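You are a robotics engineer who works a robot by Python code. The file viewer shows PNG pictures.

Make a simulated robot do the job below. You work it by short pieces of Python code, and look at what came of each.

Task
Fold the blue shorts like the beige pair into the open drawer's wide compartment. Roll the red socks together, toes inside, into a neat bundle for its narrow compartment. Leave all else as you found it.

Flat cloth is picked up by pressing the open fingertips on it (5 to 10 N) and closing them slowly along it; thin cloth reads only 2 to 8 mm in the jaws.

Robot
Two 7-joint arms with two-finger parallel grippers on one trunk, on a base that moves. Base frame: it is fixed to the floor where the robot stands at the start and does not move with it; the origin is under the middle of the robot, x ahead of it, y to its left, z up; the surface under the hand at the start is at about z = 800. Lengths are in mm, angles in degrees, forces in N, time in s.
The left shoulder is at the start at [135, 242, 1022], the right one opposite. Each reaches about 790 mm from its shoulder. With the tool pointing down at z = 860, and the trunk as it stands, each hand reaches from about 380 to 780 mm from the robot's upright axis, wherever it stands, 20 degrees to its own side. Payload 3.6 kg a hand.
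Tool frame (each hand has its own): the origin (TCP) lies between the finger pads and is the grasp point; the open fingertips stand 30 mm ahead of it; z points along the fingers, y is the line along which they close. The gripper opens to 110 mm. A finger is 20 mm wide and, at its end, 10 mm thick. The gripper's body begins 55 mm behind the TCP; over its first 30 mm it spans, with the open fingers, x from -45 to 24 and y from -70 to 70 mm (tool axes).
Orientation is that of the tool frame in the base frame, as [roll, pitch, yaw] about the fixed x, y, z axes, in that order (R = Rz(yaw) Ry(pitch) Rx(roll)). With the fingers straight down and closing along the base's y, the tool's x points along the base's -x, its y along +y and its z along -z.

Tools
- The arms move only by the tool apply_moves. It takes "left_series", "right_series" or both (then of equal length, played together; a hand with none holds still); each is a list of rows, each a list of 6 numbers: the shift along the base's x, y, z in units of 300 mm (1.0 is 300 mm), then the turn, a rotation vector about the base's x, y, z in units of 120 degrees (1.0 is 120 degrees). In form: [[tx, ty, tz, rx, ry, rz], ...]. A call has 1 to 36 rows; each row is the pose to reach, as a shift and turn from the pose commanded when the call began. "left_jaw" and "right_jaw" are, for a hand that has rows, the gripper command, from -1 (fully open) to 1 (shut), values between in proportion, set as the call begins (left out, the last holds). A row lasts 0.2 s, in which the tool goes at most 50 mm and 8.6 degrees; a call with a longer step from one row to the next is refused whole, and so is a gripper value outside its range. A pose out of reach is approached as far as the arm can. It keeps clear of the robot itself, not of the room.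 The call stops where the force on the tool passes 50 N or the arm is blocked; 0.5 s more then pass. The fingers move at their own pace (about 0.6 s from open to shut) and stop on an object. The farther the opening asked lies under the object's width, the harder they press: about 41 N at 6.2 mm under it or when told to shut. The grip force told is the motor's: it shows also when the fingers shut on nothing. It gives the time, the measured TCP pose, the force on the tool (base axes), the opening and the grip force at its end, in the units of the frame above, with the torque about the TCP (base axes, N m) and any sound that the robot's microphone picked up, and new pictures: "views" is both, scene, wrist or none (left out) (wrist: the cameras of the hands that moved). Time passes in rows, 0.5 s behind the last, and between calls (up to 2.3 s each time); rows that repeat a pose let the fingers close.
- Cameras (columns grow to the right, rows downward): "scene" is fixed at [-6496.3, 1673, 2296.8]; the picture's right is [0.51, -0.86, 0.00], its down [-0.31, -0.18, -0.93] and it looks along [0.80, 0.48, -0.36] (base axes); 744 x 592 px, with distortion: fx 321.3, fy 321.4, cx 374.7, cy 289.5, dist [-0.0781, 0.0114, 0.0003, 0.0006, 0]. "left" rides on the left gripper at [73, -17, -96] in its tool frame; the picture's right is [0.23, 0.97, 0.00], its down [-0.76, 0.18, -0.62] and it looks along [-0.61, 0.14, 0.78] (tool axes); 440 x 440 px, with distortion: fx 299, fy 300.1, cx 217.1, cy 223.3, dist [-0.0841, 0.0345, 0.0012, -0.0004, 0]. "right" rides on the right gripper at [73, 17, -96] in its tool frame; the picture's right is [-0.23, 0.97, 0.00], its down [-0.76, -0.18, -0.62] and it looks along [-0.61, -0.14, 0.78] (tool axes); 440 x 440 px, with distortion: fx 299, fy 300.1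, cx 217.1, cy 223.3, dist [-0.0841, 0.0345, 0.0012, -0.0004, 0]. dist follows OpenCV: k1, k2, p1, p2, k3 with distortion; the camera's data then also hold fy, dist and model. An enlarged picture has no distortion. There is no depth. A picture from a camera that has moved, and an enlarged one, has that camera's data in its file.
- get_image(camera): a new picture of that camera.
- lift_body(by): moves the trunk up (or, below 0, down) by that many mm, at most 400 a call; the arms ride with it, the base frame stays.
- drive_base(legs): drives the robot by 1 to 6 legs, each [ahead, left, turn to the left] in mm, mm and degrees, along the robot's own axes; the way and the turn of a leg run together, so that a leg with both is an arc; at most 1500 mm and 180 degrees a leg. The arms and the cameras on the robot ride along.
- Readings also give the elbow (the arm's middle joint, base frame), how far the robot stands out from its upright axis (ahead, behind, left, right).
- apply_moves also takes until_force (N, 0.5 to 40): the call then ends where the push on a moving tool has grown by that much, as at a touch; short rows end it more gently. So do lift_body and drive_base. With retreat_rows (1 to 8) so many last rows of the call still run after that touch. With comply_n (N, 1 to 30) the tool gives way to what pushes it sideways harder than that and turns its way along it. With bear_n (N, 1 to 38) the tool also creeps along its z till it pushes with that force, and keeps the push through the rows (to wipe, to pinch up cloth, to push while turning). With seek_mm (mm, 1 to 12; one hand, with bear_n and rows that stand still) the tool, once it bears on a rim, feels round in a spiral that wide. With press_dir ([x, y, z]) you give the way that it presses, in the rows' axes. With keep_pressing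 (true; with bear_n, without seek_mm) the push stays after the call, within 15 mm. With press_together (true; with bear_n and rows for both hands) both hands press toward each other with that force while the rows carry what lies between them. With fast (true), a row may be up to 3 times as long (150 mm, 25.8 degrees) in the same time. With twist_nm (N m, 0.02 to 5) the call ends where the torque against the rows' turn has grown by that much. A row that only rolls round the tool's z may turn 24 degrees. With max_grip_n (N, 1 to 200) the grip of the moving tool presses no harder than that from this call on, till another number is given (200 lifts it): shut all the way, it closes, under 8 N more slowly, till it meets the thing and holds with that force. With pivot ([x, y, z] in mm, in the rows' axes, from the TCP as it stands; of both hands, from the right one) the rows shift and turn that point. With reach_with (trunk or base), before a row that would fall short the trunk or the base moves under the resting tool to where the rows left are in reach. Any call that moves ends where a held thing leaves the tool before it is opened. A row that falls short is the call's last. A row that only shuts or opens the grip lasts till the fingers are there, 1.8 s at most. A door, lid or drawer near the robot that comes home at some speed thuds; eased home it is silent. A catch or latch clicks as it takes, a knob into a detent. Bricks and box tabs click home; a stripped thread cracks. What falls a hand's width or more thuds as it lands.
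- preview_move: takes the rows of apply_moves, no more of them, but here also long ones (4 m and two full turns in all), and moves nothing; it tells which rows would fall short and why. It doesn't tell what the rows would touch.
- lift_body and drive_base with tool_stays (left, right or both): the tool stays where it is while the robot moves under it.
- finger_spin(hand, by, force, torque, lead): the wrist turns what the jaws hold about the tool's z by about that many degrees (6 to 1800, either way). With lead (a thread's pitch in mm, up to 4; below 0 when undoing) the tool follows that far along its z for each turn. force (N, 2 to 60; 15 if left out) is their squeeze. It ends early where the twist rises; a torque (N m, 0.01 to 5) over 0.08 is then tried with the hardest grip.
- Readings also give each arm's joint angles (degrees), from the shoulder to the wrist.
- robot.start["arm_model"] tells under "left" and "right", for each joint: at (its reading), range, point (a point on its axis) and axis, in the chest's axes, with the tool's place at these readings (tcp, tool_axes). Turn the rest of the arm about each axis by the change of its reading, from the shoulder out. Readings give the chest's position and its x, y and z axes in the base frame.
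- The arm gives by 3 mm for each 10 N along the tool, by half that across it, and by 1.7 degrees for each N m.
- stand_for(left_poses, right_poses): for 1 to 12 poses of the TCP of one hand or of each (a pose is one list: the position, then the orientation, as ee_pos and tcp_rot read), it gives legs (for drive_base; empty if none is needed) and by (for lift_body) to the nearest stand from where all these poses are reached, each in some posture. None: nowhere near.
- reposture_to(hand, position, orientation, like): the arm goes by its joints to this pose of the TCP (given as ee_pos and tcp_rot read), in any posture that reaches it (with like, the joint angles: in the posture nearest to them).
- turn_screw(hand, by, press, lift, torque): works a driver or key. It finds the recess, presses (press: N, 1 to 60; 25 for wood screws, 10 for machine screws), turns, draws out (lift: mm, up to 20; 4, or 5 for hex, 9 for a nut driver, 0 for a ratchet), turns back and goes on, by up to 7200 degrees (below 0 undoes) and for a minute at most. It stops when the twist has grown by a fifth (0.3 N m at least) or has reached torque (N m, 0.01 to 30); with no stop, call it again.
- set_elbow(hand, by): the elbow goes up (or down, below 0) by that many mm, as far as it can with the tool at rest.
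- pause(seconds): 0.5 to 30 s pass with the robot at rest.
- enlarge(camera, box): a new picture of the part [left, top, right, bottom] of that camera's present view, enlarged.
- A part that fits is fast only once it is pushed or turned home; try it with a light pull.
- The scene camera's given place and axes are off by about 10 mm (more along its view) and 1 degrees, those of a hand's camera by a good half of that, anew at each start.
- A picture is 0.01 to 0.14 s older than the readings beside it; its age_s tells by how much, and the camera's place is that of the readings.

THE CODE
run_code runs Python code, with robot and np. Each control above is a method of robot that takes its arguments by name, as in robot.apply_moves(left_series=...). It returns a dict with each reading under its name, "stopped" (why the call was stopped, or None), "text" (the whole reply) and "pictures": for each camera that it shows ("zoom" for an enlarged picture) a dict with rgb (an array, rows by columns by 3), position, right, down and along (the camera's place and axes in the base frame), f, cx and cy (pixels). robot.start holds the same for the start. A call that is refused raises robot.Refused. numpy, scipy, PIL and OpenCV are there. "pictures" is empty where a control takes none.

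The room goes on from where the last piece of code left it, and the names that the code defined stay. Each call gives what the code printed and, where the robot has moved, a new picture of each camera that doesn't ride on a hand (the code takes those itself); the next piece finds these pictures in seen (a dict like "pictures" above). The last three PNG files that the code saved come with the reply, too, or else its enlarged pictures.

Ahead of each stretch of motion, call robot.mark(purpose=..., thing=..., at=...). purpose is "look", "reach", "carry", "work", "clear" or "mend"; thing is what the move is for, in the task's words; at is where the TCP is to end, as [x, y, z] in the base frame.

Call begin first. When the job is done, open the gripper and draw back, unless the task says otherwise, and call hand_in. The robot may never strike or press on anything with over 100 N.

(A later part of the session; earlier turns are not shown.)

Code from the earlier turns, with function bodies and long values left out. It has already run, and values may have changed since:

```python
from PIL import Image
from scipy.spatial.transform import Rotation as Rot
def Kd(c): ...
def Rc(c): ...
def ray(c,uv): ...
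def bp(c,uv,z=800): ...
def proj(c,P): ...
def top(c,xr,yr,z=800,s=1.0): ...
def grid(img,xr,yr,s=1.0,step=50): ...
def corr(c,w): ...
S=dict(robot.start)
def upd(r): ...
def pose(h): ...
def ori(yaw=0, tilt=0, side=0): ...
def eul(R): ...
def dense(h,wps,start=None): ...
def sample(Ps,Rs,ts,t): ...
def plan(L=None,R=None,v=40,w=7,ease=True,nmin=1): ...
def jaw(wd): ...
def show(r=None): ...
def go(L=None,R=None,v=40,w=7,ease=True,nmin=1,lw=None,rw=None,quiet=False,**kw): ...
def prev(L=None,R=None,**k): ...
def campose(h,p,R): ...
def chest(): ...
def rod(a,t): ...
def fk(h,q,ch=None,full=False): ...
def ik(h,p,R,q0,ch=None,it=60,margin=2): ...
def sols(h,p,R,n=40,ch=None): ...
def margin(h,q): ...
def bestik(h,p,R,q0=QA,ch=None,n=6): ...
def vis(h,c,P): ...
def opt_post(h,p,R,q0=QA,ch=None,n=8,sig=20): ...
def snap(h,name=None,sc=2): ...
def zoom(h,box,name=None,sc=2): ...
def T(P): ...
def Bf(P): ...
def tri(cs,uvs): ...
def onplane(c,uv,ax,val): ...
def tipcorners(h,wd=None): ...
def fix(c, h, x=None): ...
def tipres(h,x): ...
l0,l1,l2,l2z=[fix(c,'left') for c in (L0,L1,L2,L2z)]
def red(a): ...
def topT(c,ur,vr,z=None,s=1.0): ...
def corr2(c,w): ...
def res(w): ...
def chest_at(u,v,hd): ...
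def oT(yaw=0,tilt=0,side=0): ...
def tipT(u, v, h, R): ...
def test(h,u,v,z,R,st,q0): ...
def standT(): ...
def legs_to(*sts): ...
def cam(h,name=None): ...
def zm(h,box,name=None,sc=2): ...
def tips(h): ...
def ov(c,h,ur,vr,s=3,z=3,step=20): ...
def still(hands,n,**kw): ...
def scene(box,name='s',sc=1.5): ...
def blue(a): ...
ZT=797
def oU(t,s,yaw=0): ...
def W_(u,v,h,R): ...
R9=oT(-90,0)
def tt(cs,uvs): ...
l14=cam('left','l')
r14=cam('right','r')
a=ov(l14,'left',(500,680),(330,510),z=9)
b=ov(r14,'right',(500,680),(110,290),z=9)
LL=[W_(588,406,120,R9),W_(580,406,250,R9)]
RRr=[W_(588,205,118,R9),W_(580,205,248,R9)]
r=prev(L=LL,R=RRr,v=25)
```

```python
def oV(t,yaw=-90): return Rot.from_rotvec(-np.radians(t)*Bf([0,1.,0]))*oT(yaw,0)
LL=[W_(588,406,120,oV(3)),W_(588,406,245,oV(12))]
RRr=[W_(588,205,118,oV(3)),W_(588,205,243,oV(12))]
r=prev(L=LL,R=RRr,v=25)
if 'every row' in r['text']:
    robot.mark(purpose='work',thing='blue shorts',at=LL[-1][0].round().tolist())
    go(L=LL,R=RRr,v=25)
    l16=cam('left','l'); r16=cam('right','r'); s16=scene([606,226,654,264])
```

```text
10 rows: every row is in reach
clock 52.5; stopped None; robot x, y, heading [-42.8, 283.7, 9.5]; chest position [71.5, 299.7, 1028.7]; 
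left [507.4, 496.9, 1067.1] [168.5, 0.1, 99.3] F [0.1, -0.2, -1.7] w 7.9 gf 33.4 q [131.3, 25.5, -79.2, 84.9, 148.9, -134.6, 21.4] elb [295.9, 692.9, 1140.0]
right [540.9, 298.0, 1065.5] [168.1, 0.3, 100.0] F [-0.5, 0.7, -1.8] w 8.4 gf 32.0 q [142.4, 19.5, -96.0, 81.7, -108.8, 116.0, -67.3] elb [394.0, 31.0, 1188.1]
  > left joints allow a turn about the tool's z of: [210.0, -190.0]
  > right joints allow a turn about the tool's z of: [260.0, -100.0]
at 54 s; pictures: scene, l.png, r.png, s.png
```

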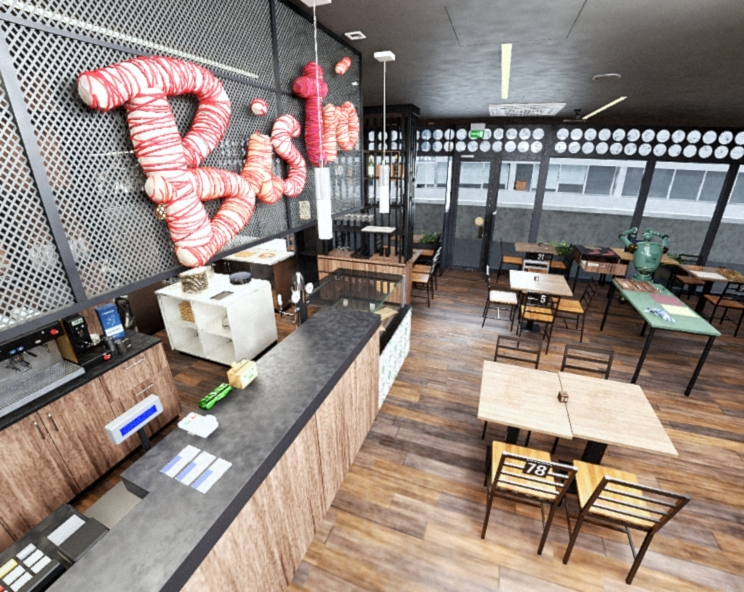

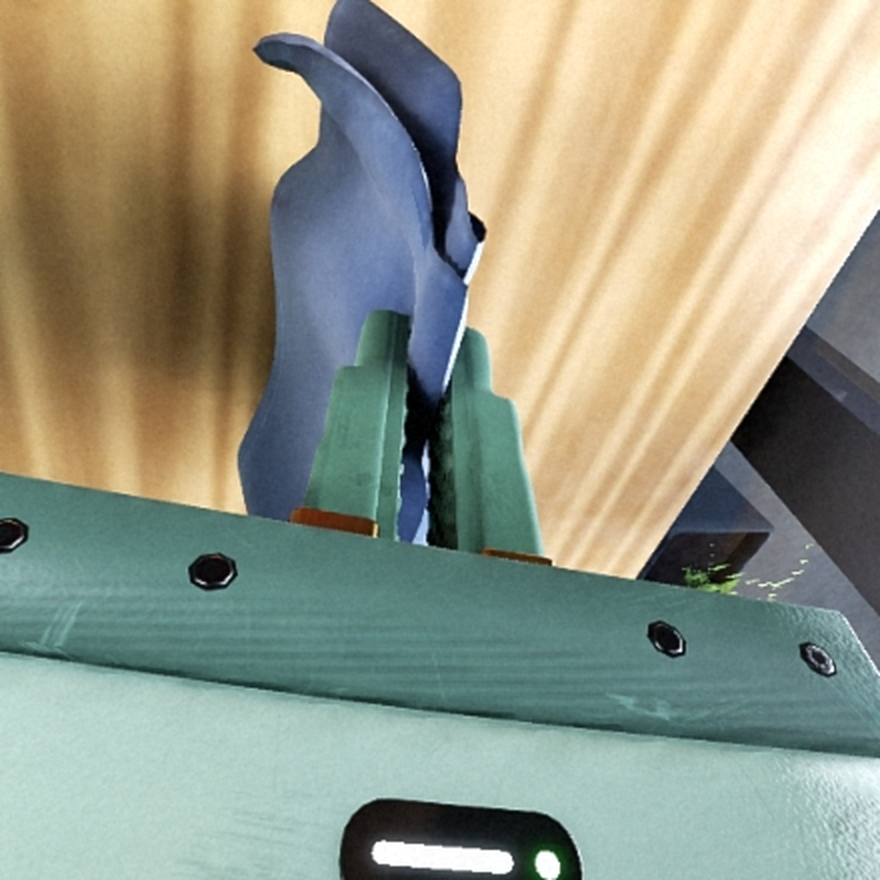

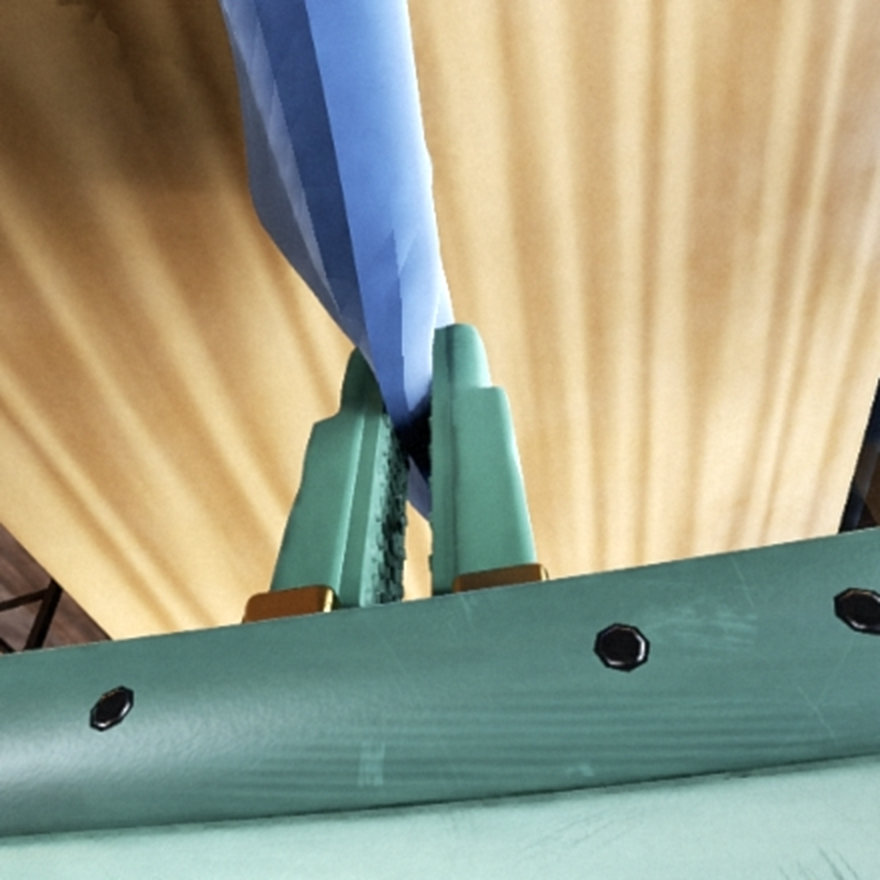

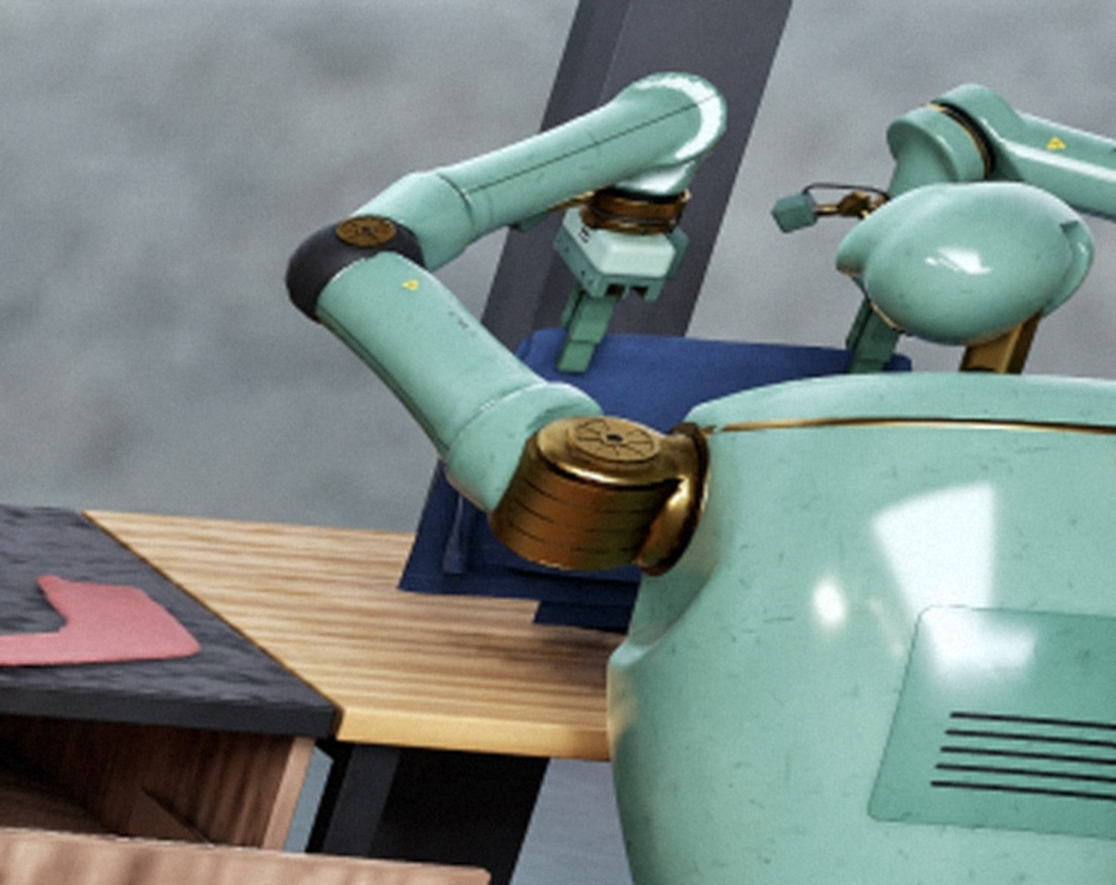

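```python
robot.mark(purpose='carry',thing='blue shorts',at=tipT(153,899,245,oV(12)).round().tolist())
r=upd(robot.drive_base(legs=legs_to((-430,290,0),(-430,780,0)))); show(r); print(standT(),tips('left'),tips('right'))
l17=cam('left','l'); r17=cam('right','r'); s17=scene([580,226,644,284])
```

```text
clock 59.3; stopped None; robot x, y, heading [-547.3, 692.6, 9.4]; chest position [-433.9, 712.8, 1028.9]; 
left [1.7, 909.9, 1067.3] [168.5, 0.1, 99.4] F [0.3, -0.4, -1.1] w 7.9 gf 32.6 q [131.3, 25.6, -79.2, 85.0, 149.0, -134.6, 21.4] elb [-209.0, 1106.9, 1140.1]
right [36.4, 710.9, 1065.1] [168.5, 0.2, 99.8] F [-0.2, 0.4, -1.2] w 8.2 gf 31.3 q [142.4, 19.4, -96.2, 81.2, -108.6, 116.2, -67.5] elb [-112.0, 445.0, 1188.0]
[-4.25482138e+02  7.73431962e+02 -1.00000000e-01] [157.83444147 897.0789404  240.90230364] [159.21463225 695.07140192 238.70243796]
at 61 s; pictures: scene, l.png, r.png, s.png
```

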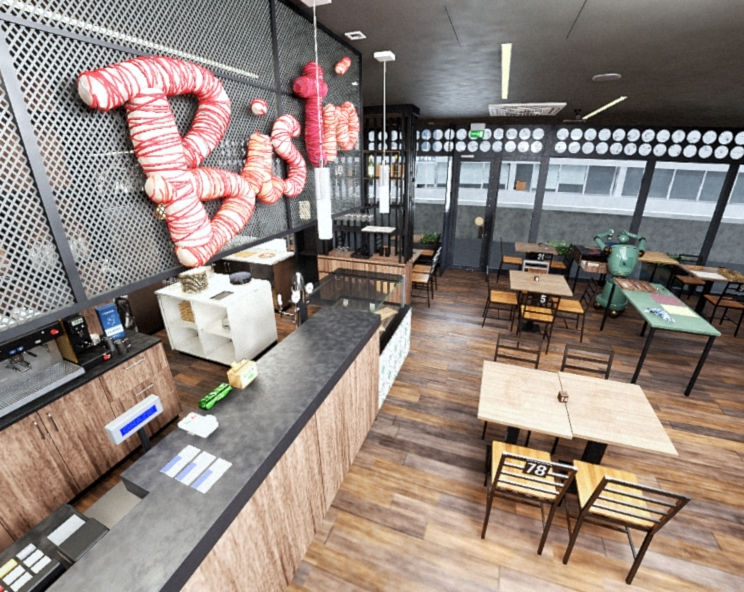

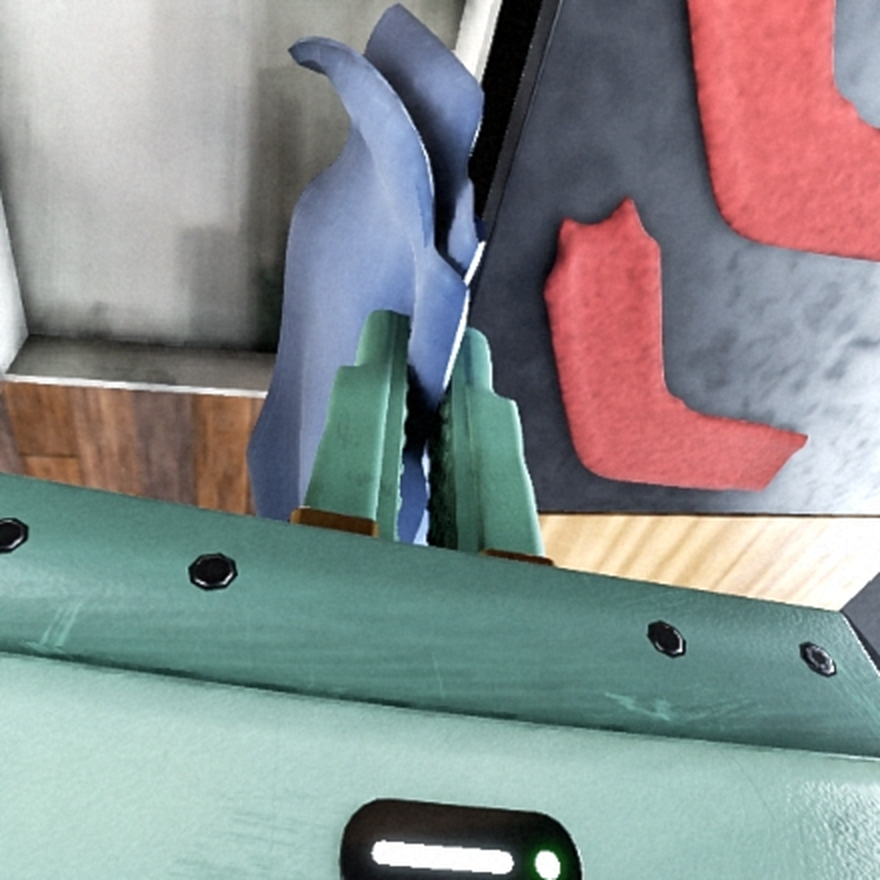

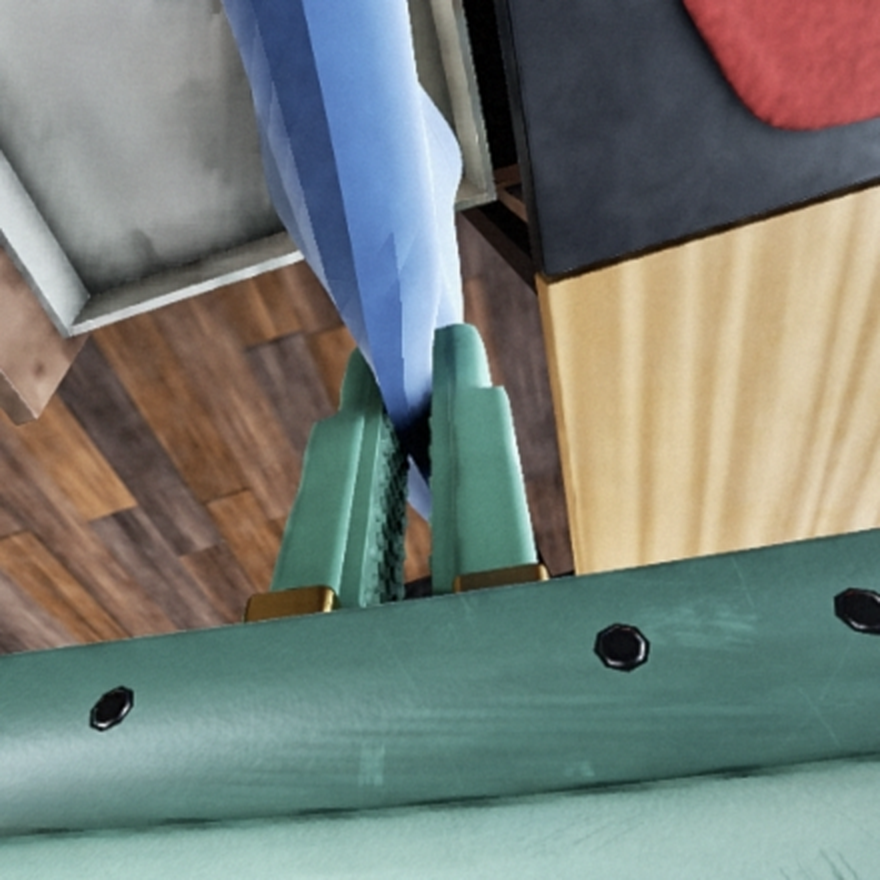

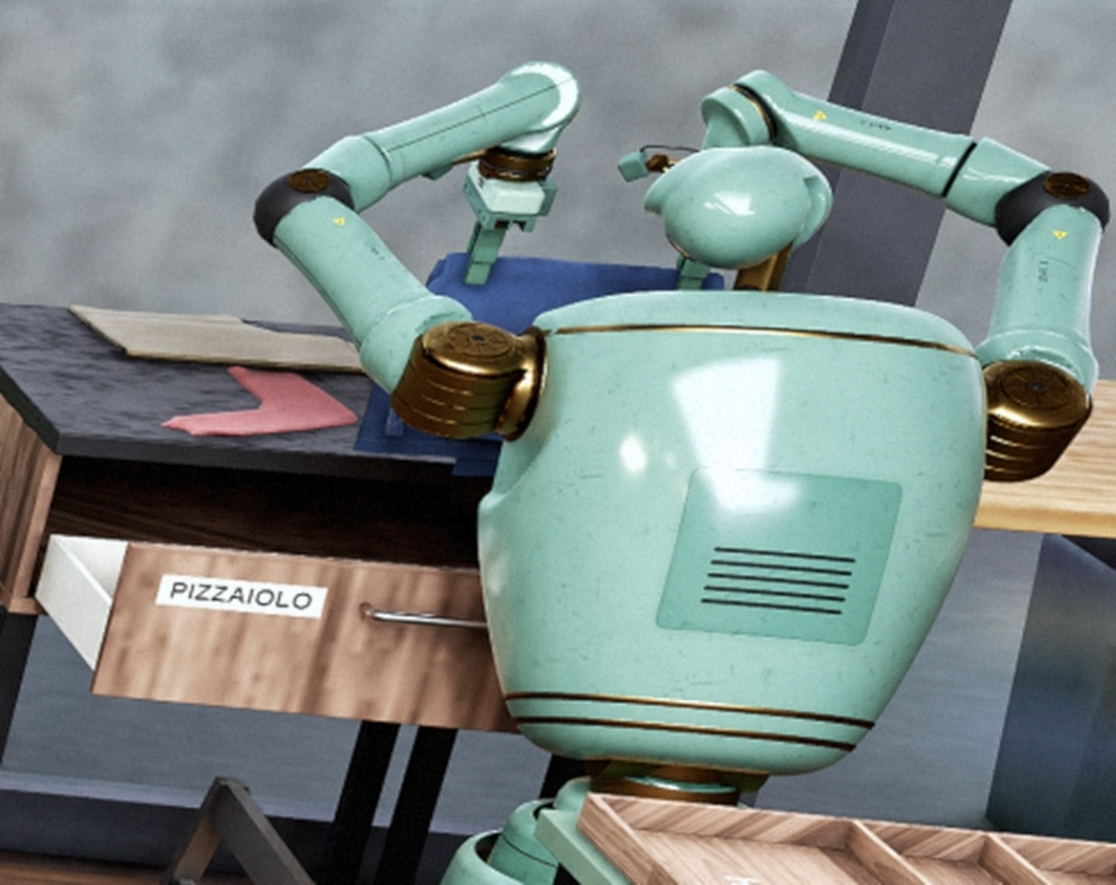

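```python
def t3(items):
    p,e=tri([c for c,_ in items],[np.array(u,float) for _,u in items]); return T(p).round(1),[x.tolist() for x in e]
h2=lambda *a: np.array(a)/2; h25=lambda *a: np.array(a)/2.5
print('floor front right',t3([(l17,h2(27,337)),(r17,h2(90,296)),(l2z,h25(1003,482))]))
print('rim front right out',t3([(r17,h2(67,337)),(l2z,h25(1060,545))]), t3([(l17,h2(4,379)),(r17,h2(72,330))]))
print('cab corner',t3([(r17,h2(547,276)),(l2,h2(764,55))]))
print('toe',t3([(l17,h2(628,198)),(l2,h2(373,289))]))
print('cuff',t3([(l17,h2(807,436)),(l1,h2(337,203))]))
for z in (680,670): print(z,'rim back right',T(bp(r17,[h2(496,200),h2(486,193),h2(462,0),h2(452,0)],z)).round().tolist(),'left cam',T(bp(l17,[h2(500,0),h2(490,0)],z)).round().tolist())
for z in (612,602): print(z,'floor back',T(bp(r17,[h2(430,0),h2(452,130)],z)).round().tolist(),T(bp(l17,[h2(468,0)],z)).round().tolist())
for z in (770,760): print(z,'panel top',T(bp(r17,[h2(38,416),h2(18,424),h2(0,373)],z)).round().tolist())
print('panel bottom corner',onplane(r17,[h2(86,337)],0,-95).round())
zm('right',[0,100,120,220],'z',2); zm('right',[190,0,310,160],'z2',2)
```

```text
floor front right (array([-92. , 621.8, 603.8]), [[3.2, -1.8], [-1.2, -2.1], [6.1, 1.2]])
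rim front right out (array([-93.3, 615.5, 672.5]), [[0.2, -3.1], [3.9, 0.4]]) (array([-96.3, 612.3, 666.8]), [[2.1, -0.6], [-1.9, 1.2]])
cab corner (array([269.3, 600.3, 795.1]), [[0.6, -3.1], [4.3, -0.8]])
toe (array([324.6, 883. , 810.9]), [[-12.6, 6.7], [-11.7, 1.6]])
cuff (array([646.1, 718.5, 805.5]), [[2.7, 0.2], [0.8, -4.1]])
680 rim back right [[270.0, 618.0, 680.0], [262.0, 626.0, 680.0], [269.0, 755.0, 680.0], [262.0, 757.0, 680.0]] left cam [[263.0, 975.0, 680.0], [256.0, 973.0, 680.0]]
670 rim back right [[272.0, 615.0, 670.0], [265.0, 623.0, 670.0], [271.0, 755.0, 670.0], [264.0, 757.0, 670.0]] left cam [[266.0, 975.0, 670.0], [259.0, 973.0, 670.0]]
612 floor back [[260.0, 759.0, 612.0], [258.0, 665.0, 612.0]] [[258.0, 969.0, 612.0]]
602 floor back [[262.0, 759.0, 602.0], [260.0, 663.0, 602.0]] [[260.0, 969.0, 602.0]]
770 panel top [[-97.0, 596.0, 770.0], [-113.0, 595.0, 770.0], [-100.0, 633.0, 770.0]]
760 panel top [[-103.0, 592.0, 760.0], [-119.0, 590.0, 760.0], [-106.0, 630.0, 760.0]]
panel bottom corner [[-95. 598. 647.]]
at 61 s; pictures: z.png, z2.png
```

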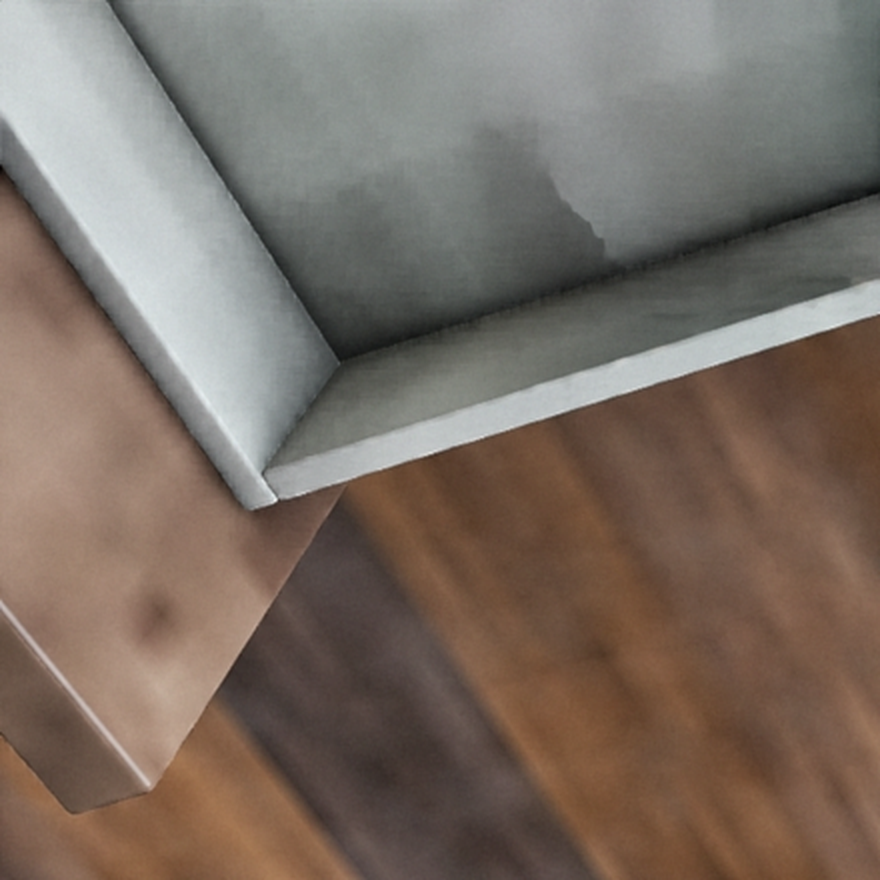

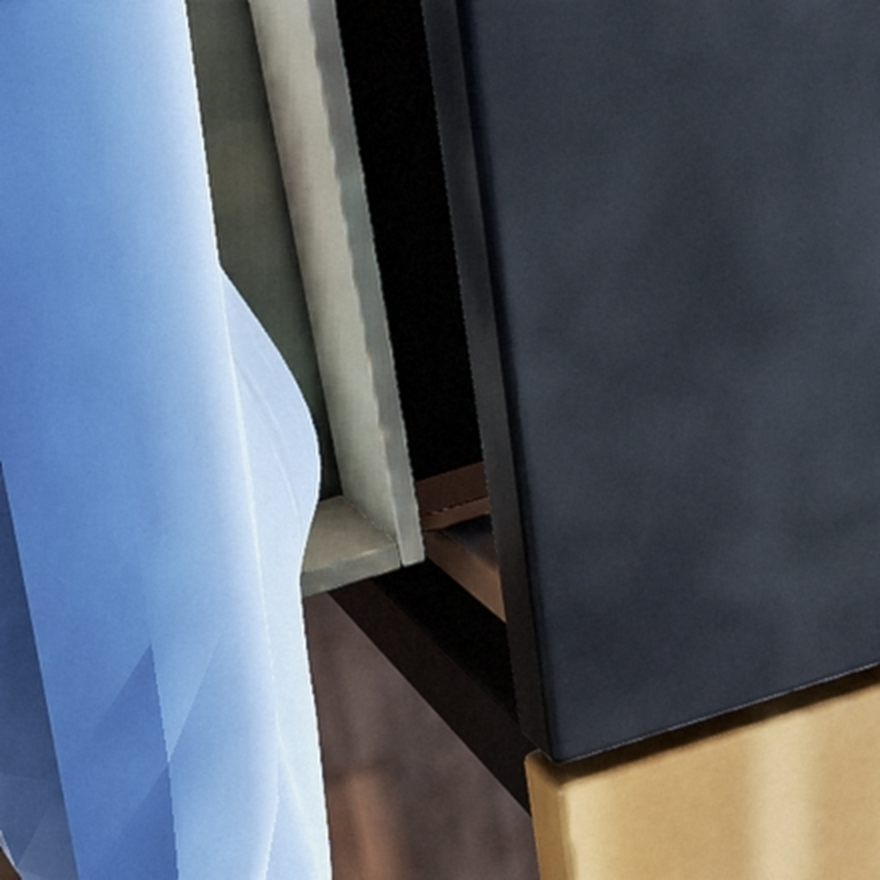

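```python
ZF=603; hf=ZF-ZT
def WD(u,v,h,R): return W_(u,v,h+hf,R)
def path_q(h,wps,q=None):
    q=np.array(S[h+'_joint angles']) if q is None else q
    Ps,Rs=dense(h,wps); ts=np.arange(len(Ps)); p,R=sample(Ps,Rs,ts,np.linspace(0,ts[-1],8*len(wps)+1))
    for i in range(len(p)):
        q,e=ik(h,p[i],R[i],q)
        if i%8==0 and i: f=fk(h,q,full=True); print(h,round(e,1),q.round(),'elb',T(f[2][3]).round(),'wr',T(f[2][5]).round())
    return q
LL=[WD(195,893,350,oV(12)),WD(222,888,238,oV(12))]
RRr=[WD(195,691,348,oV(12)),WD(222,686,236,oV(12))]
L2_=[WD(190,886,190,oV(13)),WD(112,879,102,oV(15)),WD(28,876,30,oV(17))]
R2_=[WD(190,684,188,oV(13)),WD(112,677,100,oV(15)),WD(28,674,28,oV(17))]
path_q('left',LL+L2_); path_q('right',RRr+R2_)
r=prev(L=LL+L2_,R=RRr+R2_,v=25)
if 'every row' in r['text']:
    robot.mark(purpose='carry',thing='blue shorts',at=L2_[-1][0].round().tolist())
    go(L=LL,R=RRr,v=25)
    l18=cam('left','l'); r18=cam('right','r')
```

```text
left 0.2 [ 117.   25.  -76.   85.  132. -129.   16.] elb [  -2. 1121. 1074.] wr [ 149.  893. 1168.]
left 0.1 [ 102.   23.  -73.   83.  112. -119.    7.] elb [   4. 1112.  995.] wr [ 176.  888. 1056.]
left 0.2 [  96.   27.  -75.   94.  105. -115.   12.] elb [  -7. 1131.  964.] wr [ 141.  886. 1007.]
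left 0.0 [  84.   31.  -81.  111.   90. -110.   22.] elb [ -35. 1154.  909.] wr [ 55. 879. 918.]
left 0.0 [  73.   33.  -89.  122.   72. -109.   33.] elb [ -69. 1163.  860.] wr [-36. 876. 843.]
right 0.2 [ 132.   20.  -98.   83. -113.  106.  -62.] elb [ -11.  452. 1138.] wr [ 149.  691. 1166.]
right 0.1 [ 119.   20. -100.   81. -118.   95.  -57.] elb [   7.  452. 1073.] wr [ 176.  686. 1054.]
right 0.2 [ 115.   24. -102.   92. -124.   91.  -47.] elb [   4.  432. 1049.] wr [ 141.  684. 1005.]
right 0.0 [ 106.   29. -107.  111. -140.   86.  -27.] elb [  -5.  407. 1001.] wr [ 55. 677. 915.]
right 0.0 [  97.   29. -116.  122. -160.   88.  -10.] elb [-13. 408. 952.] wr [-36. 674. 841.]
20 rows: every row is in reach
clock 63.0; stopped None; robot x, y, heading [-547.3, 692.6, 9.4]; chest position [-434.1, 713.3, 1029.4]; 
left [66.0, 912.1, 869.6] [168.2, 0.2, 99.3] F [0.3, -0.3, -1.3] w 7.9 gf 33.0 q [102.0, 23.0, -73.6, 83.3, 112.1, -118.7, 6.7] elb [-180.1, 1098.9, 996.0]
right [99.4, 713.3, 868.2] [168.1, -0.1, 99.6] F [-0.2, 0.9, -1.7] w 8.2 gf 32.1 q [119.7, 20.4, -100.7, 81.5, -117.7, 94.4, -57.1] elb [-68.0, 447.0, 1075.1]
  > left joints allow a turn about the tool's z of: [190.0, -200.0]
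  > right joints allow a turn about the tool's z of: [250.0, -120.0]
at 64 s; pictures: scene, l.png, r.png
```

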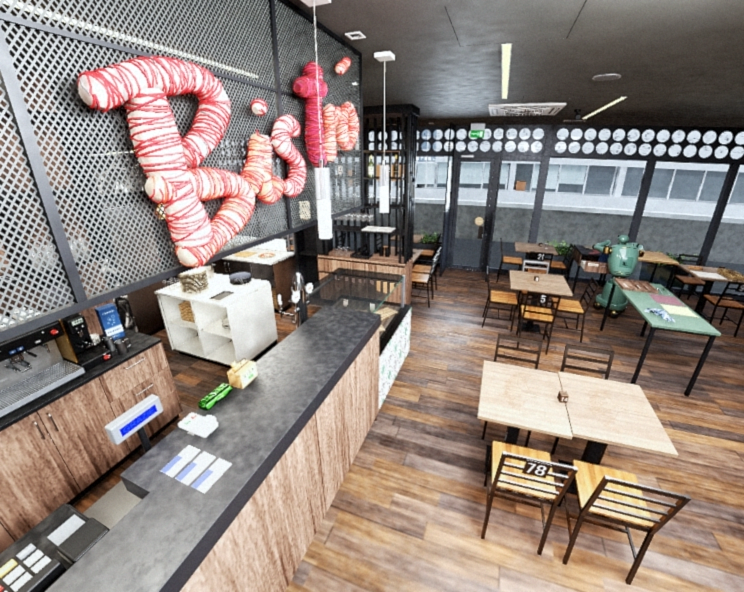

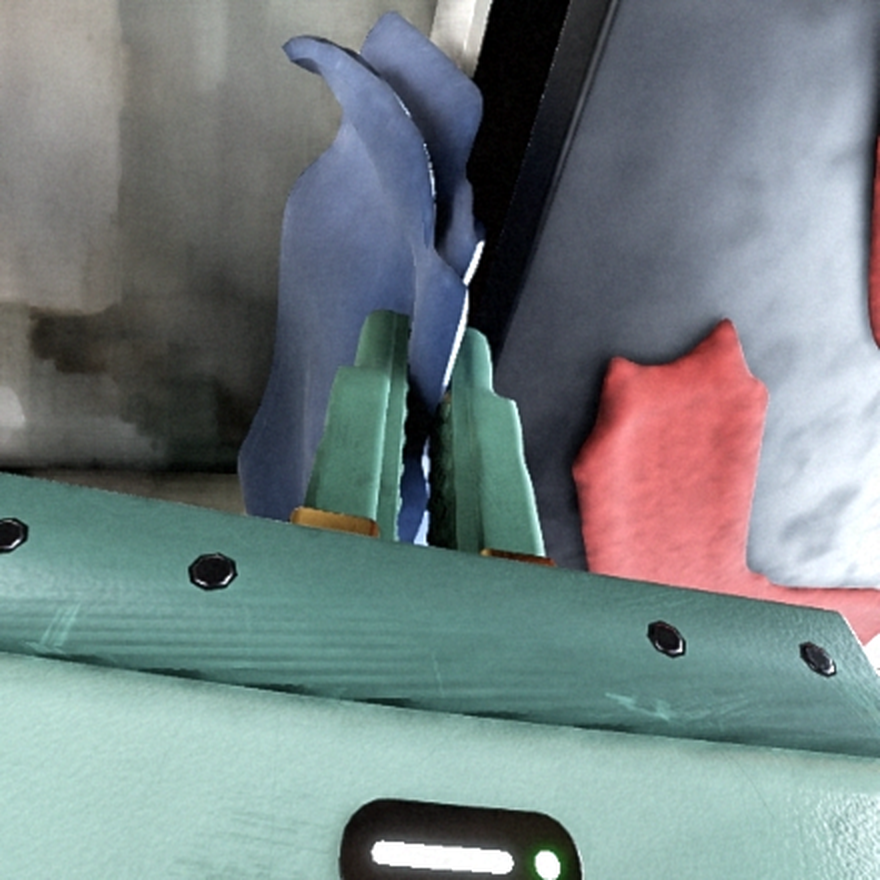

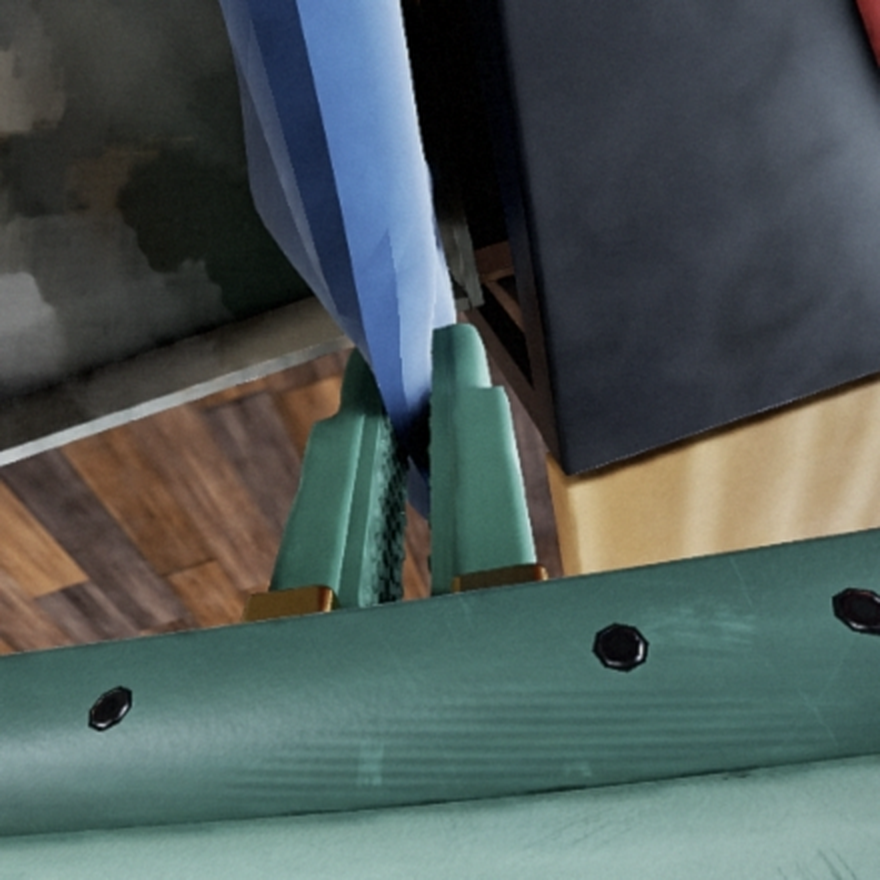

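```python
La=[WD(238,888,229,oV(12)),WD(212,887,203,oV(12)),WD(176,884,175,oV(13)),WD(135,879,135,oV(14))]
Ra=[WD(238,686,227,oV(12)),WD(212,685,201,oV(12)),WD(176,682,173,oV(13)),WD(135,677,133,oV(14))]
robot.mark(purpose='carry',thing='blue shorts',at=WD(22,876,30,oV(16))[0].round().tolist())
go(L=La,R=Ra,v=14,ease=False)
l19=cam('left','l'); r19=cam('right','r')
```

```text
clock 66.9; stopped None; robot x, y, heading [-547.3, 692.6, 9.4]; chest position [-434.0, 713.4, 1029.3]; 
left [-19.1, 888.0, 768.1] [165.8, -0.4, 99.7] F [0.5, -1.7, -0.7] w 7.7 gf 33.3 q [90.1, 29.8, -80.3, 106.9, 97.0, -111.5, 20.6] elb [-211.0, 1128.9, 936.9]
right [13.7, 688.7, 764.7] [165.9, 0.1, 99.4] F [-0.4, 2.8, -1.2] w 8.2 gf 31.8 q [110.5, 28.5, -105.7, 106.8, -132.7, 86.9, -32.7] elb [-71.1, 404.1, 1023.8]
  > left joints allow a turn about the tool's z of: [190.0, -150.0]
  > right joints allow a turn about the tool's z of: [230.0, -150.0]
at 67 s; pictures: scene, l.png, r.png
```

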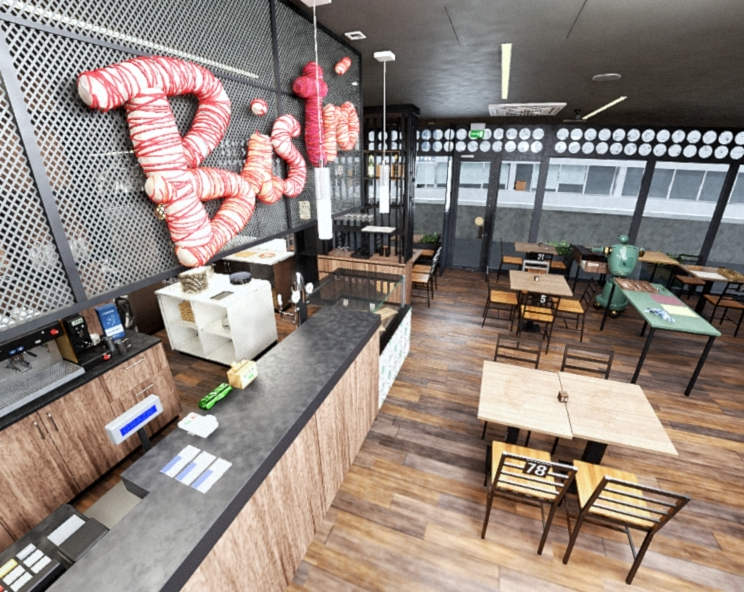

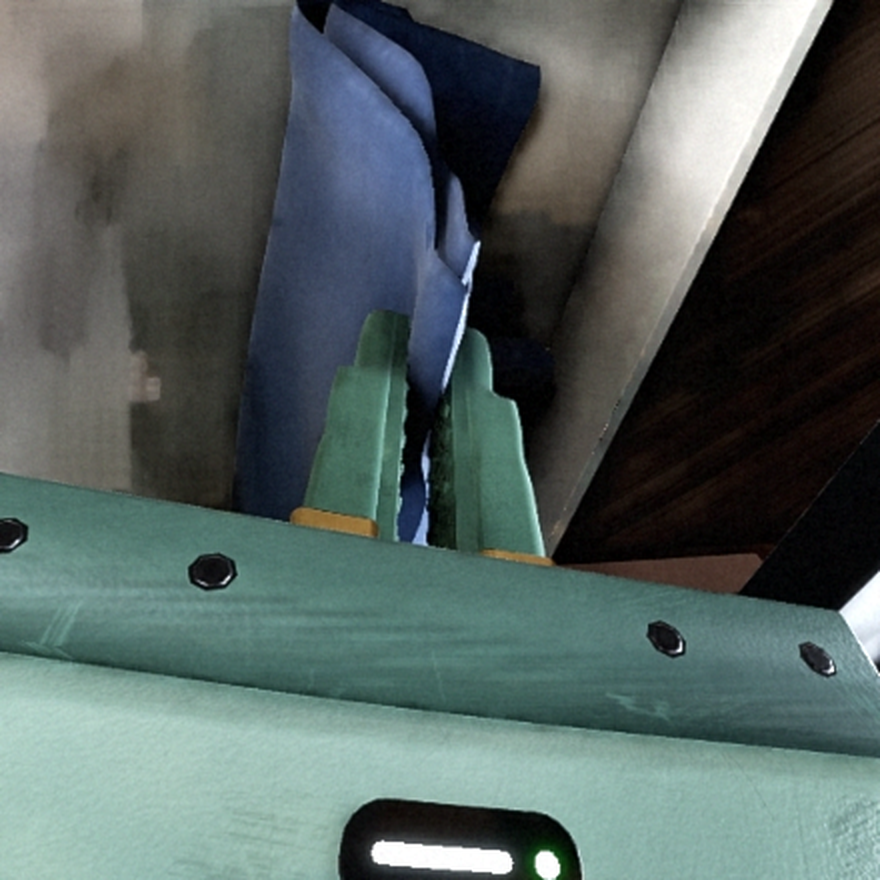

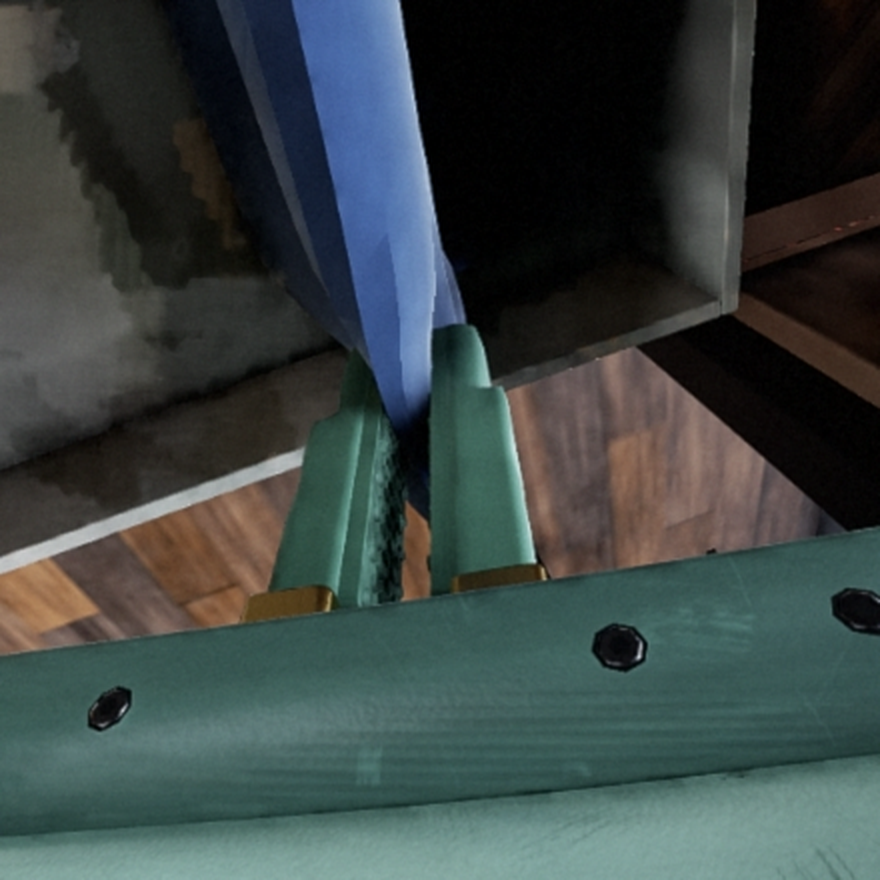

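```python
def gam(a,g=0.45): return (255*(a/255.)**g).astype(np.uint8)
ur=(60,300); vr=(600,1010)
a=gam(topT(l19,ur,vr,608,2.2)); b=gam(topT(r19,ur,vr,608,2.2))
Image.fromarray(np.vstack([np.array(grid(a,ur,vr,2.2,20)),np.array(grid(b,ur,vr,2.2,20))])).save('z.png')
c=zoom('left',[120,0,320,200]); Image.fromarray(gam(c['rgb'],.6)).resize((880,880),Image.LANCZOS).save('z2.png')
c=zoom('right',[200,0,360,160]); Image.fromarray(gam(c['rgb'],.6)).resize((880,880),Image.LANCZOS).save('z3.png')
```

```text
at 67 s; pictures: z.png, z2.png, z3.png
```

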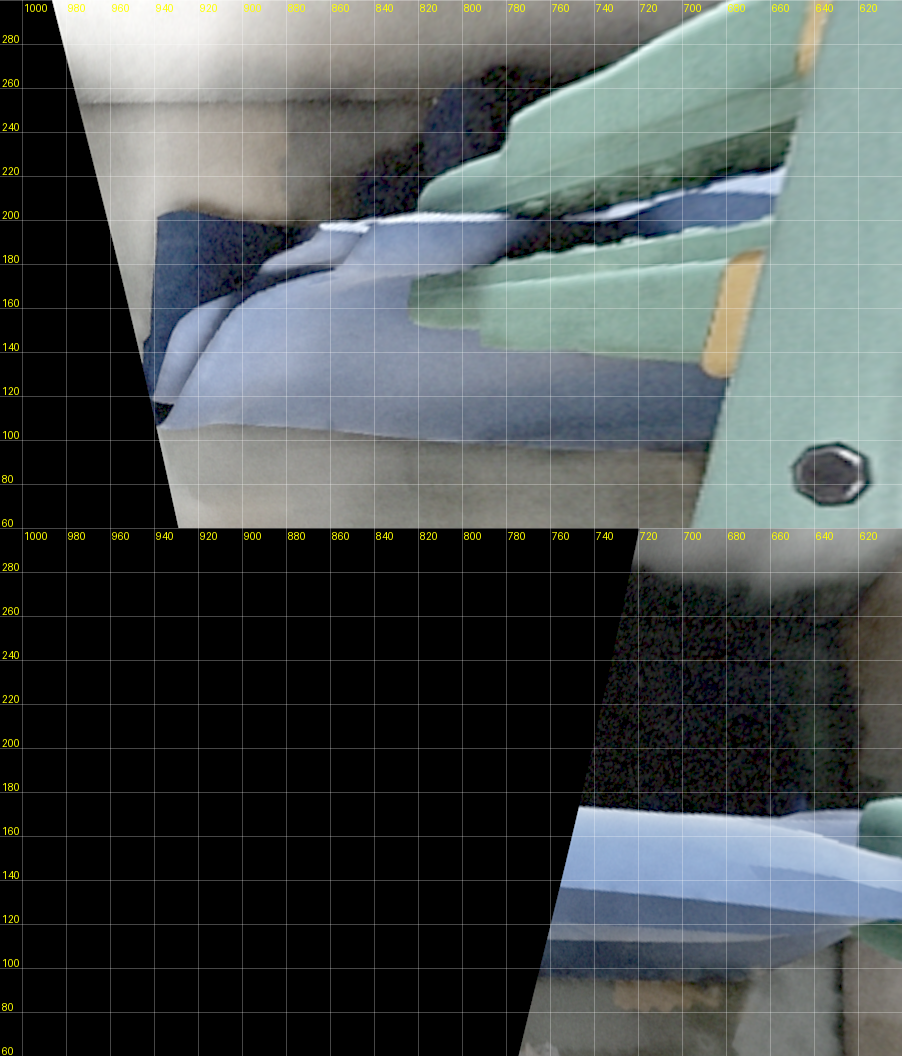

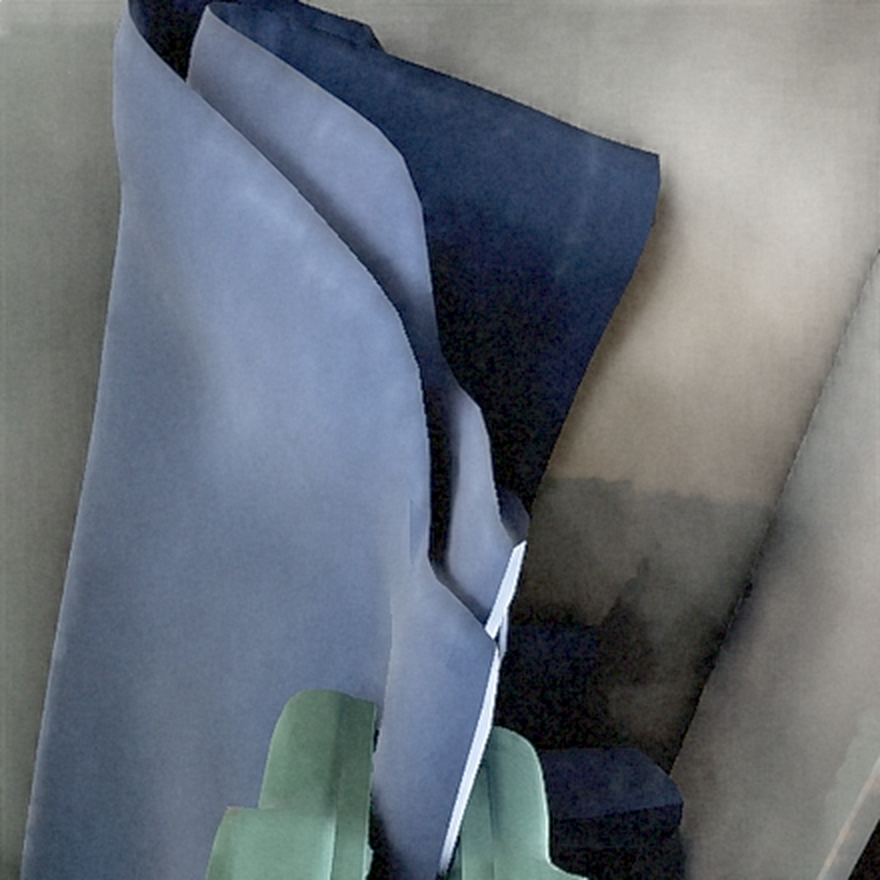

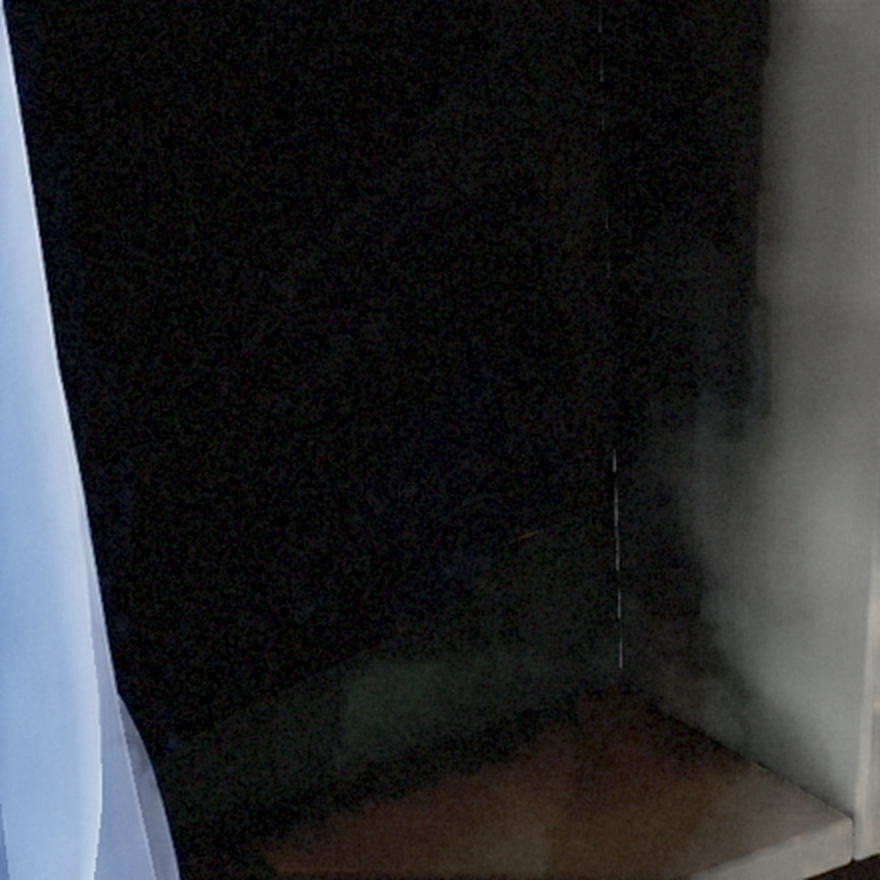

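```python
c=zoom('left',[135,0,275,70]); Image.fromarray(gam(c['rgb'],.6)).resize((1100,1100),Image.LANCZOS).save('z2.png')
c=zoom('left',[140,0,215,40]); Image.fromarray(gam(c['rgb'],.6)).resize((1000,1000),Image.LANCZOS).save('z3.png')
s19=scene([590,250,622,276])
```

```text
at 67 s; pictures: z2.png, z3.png, s.png
```

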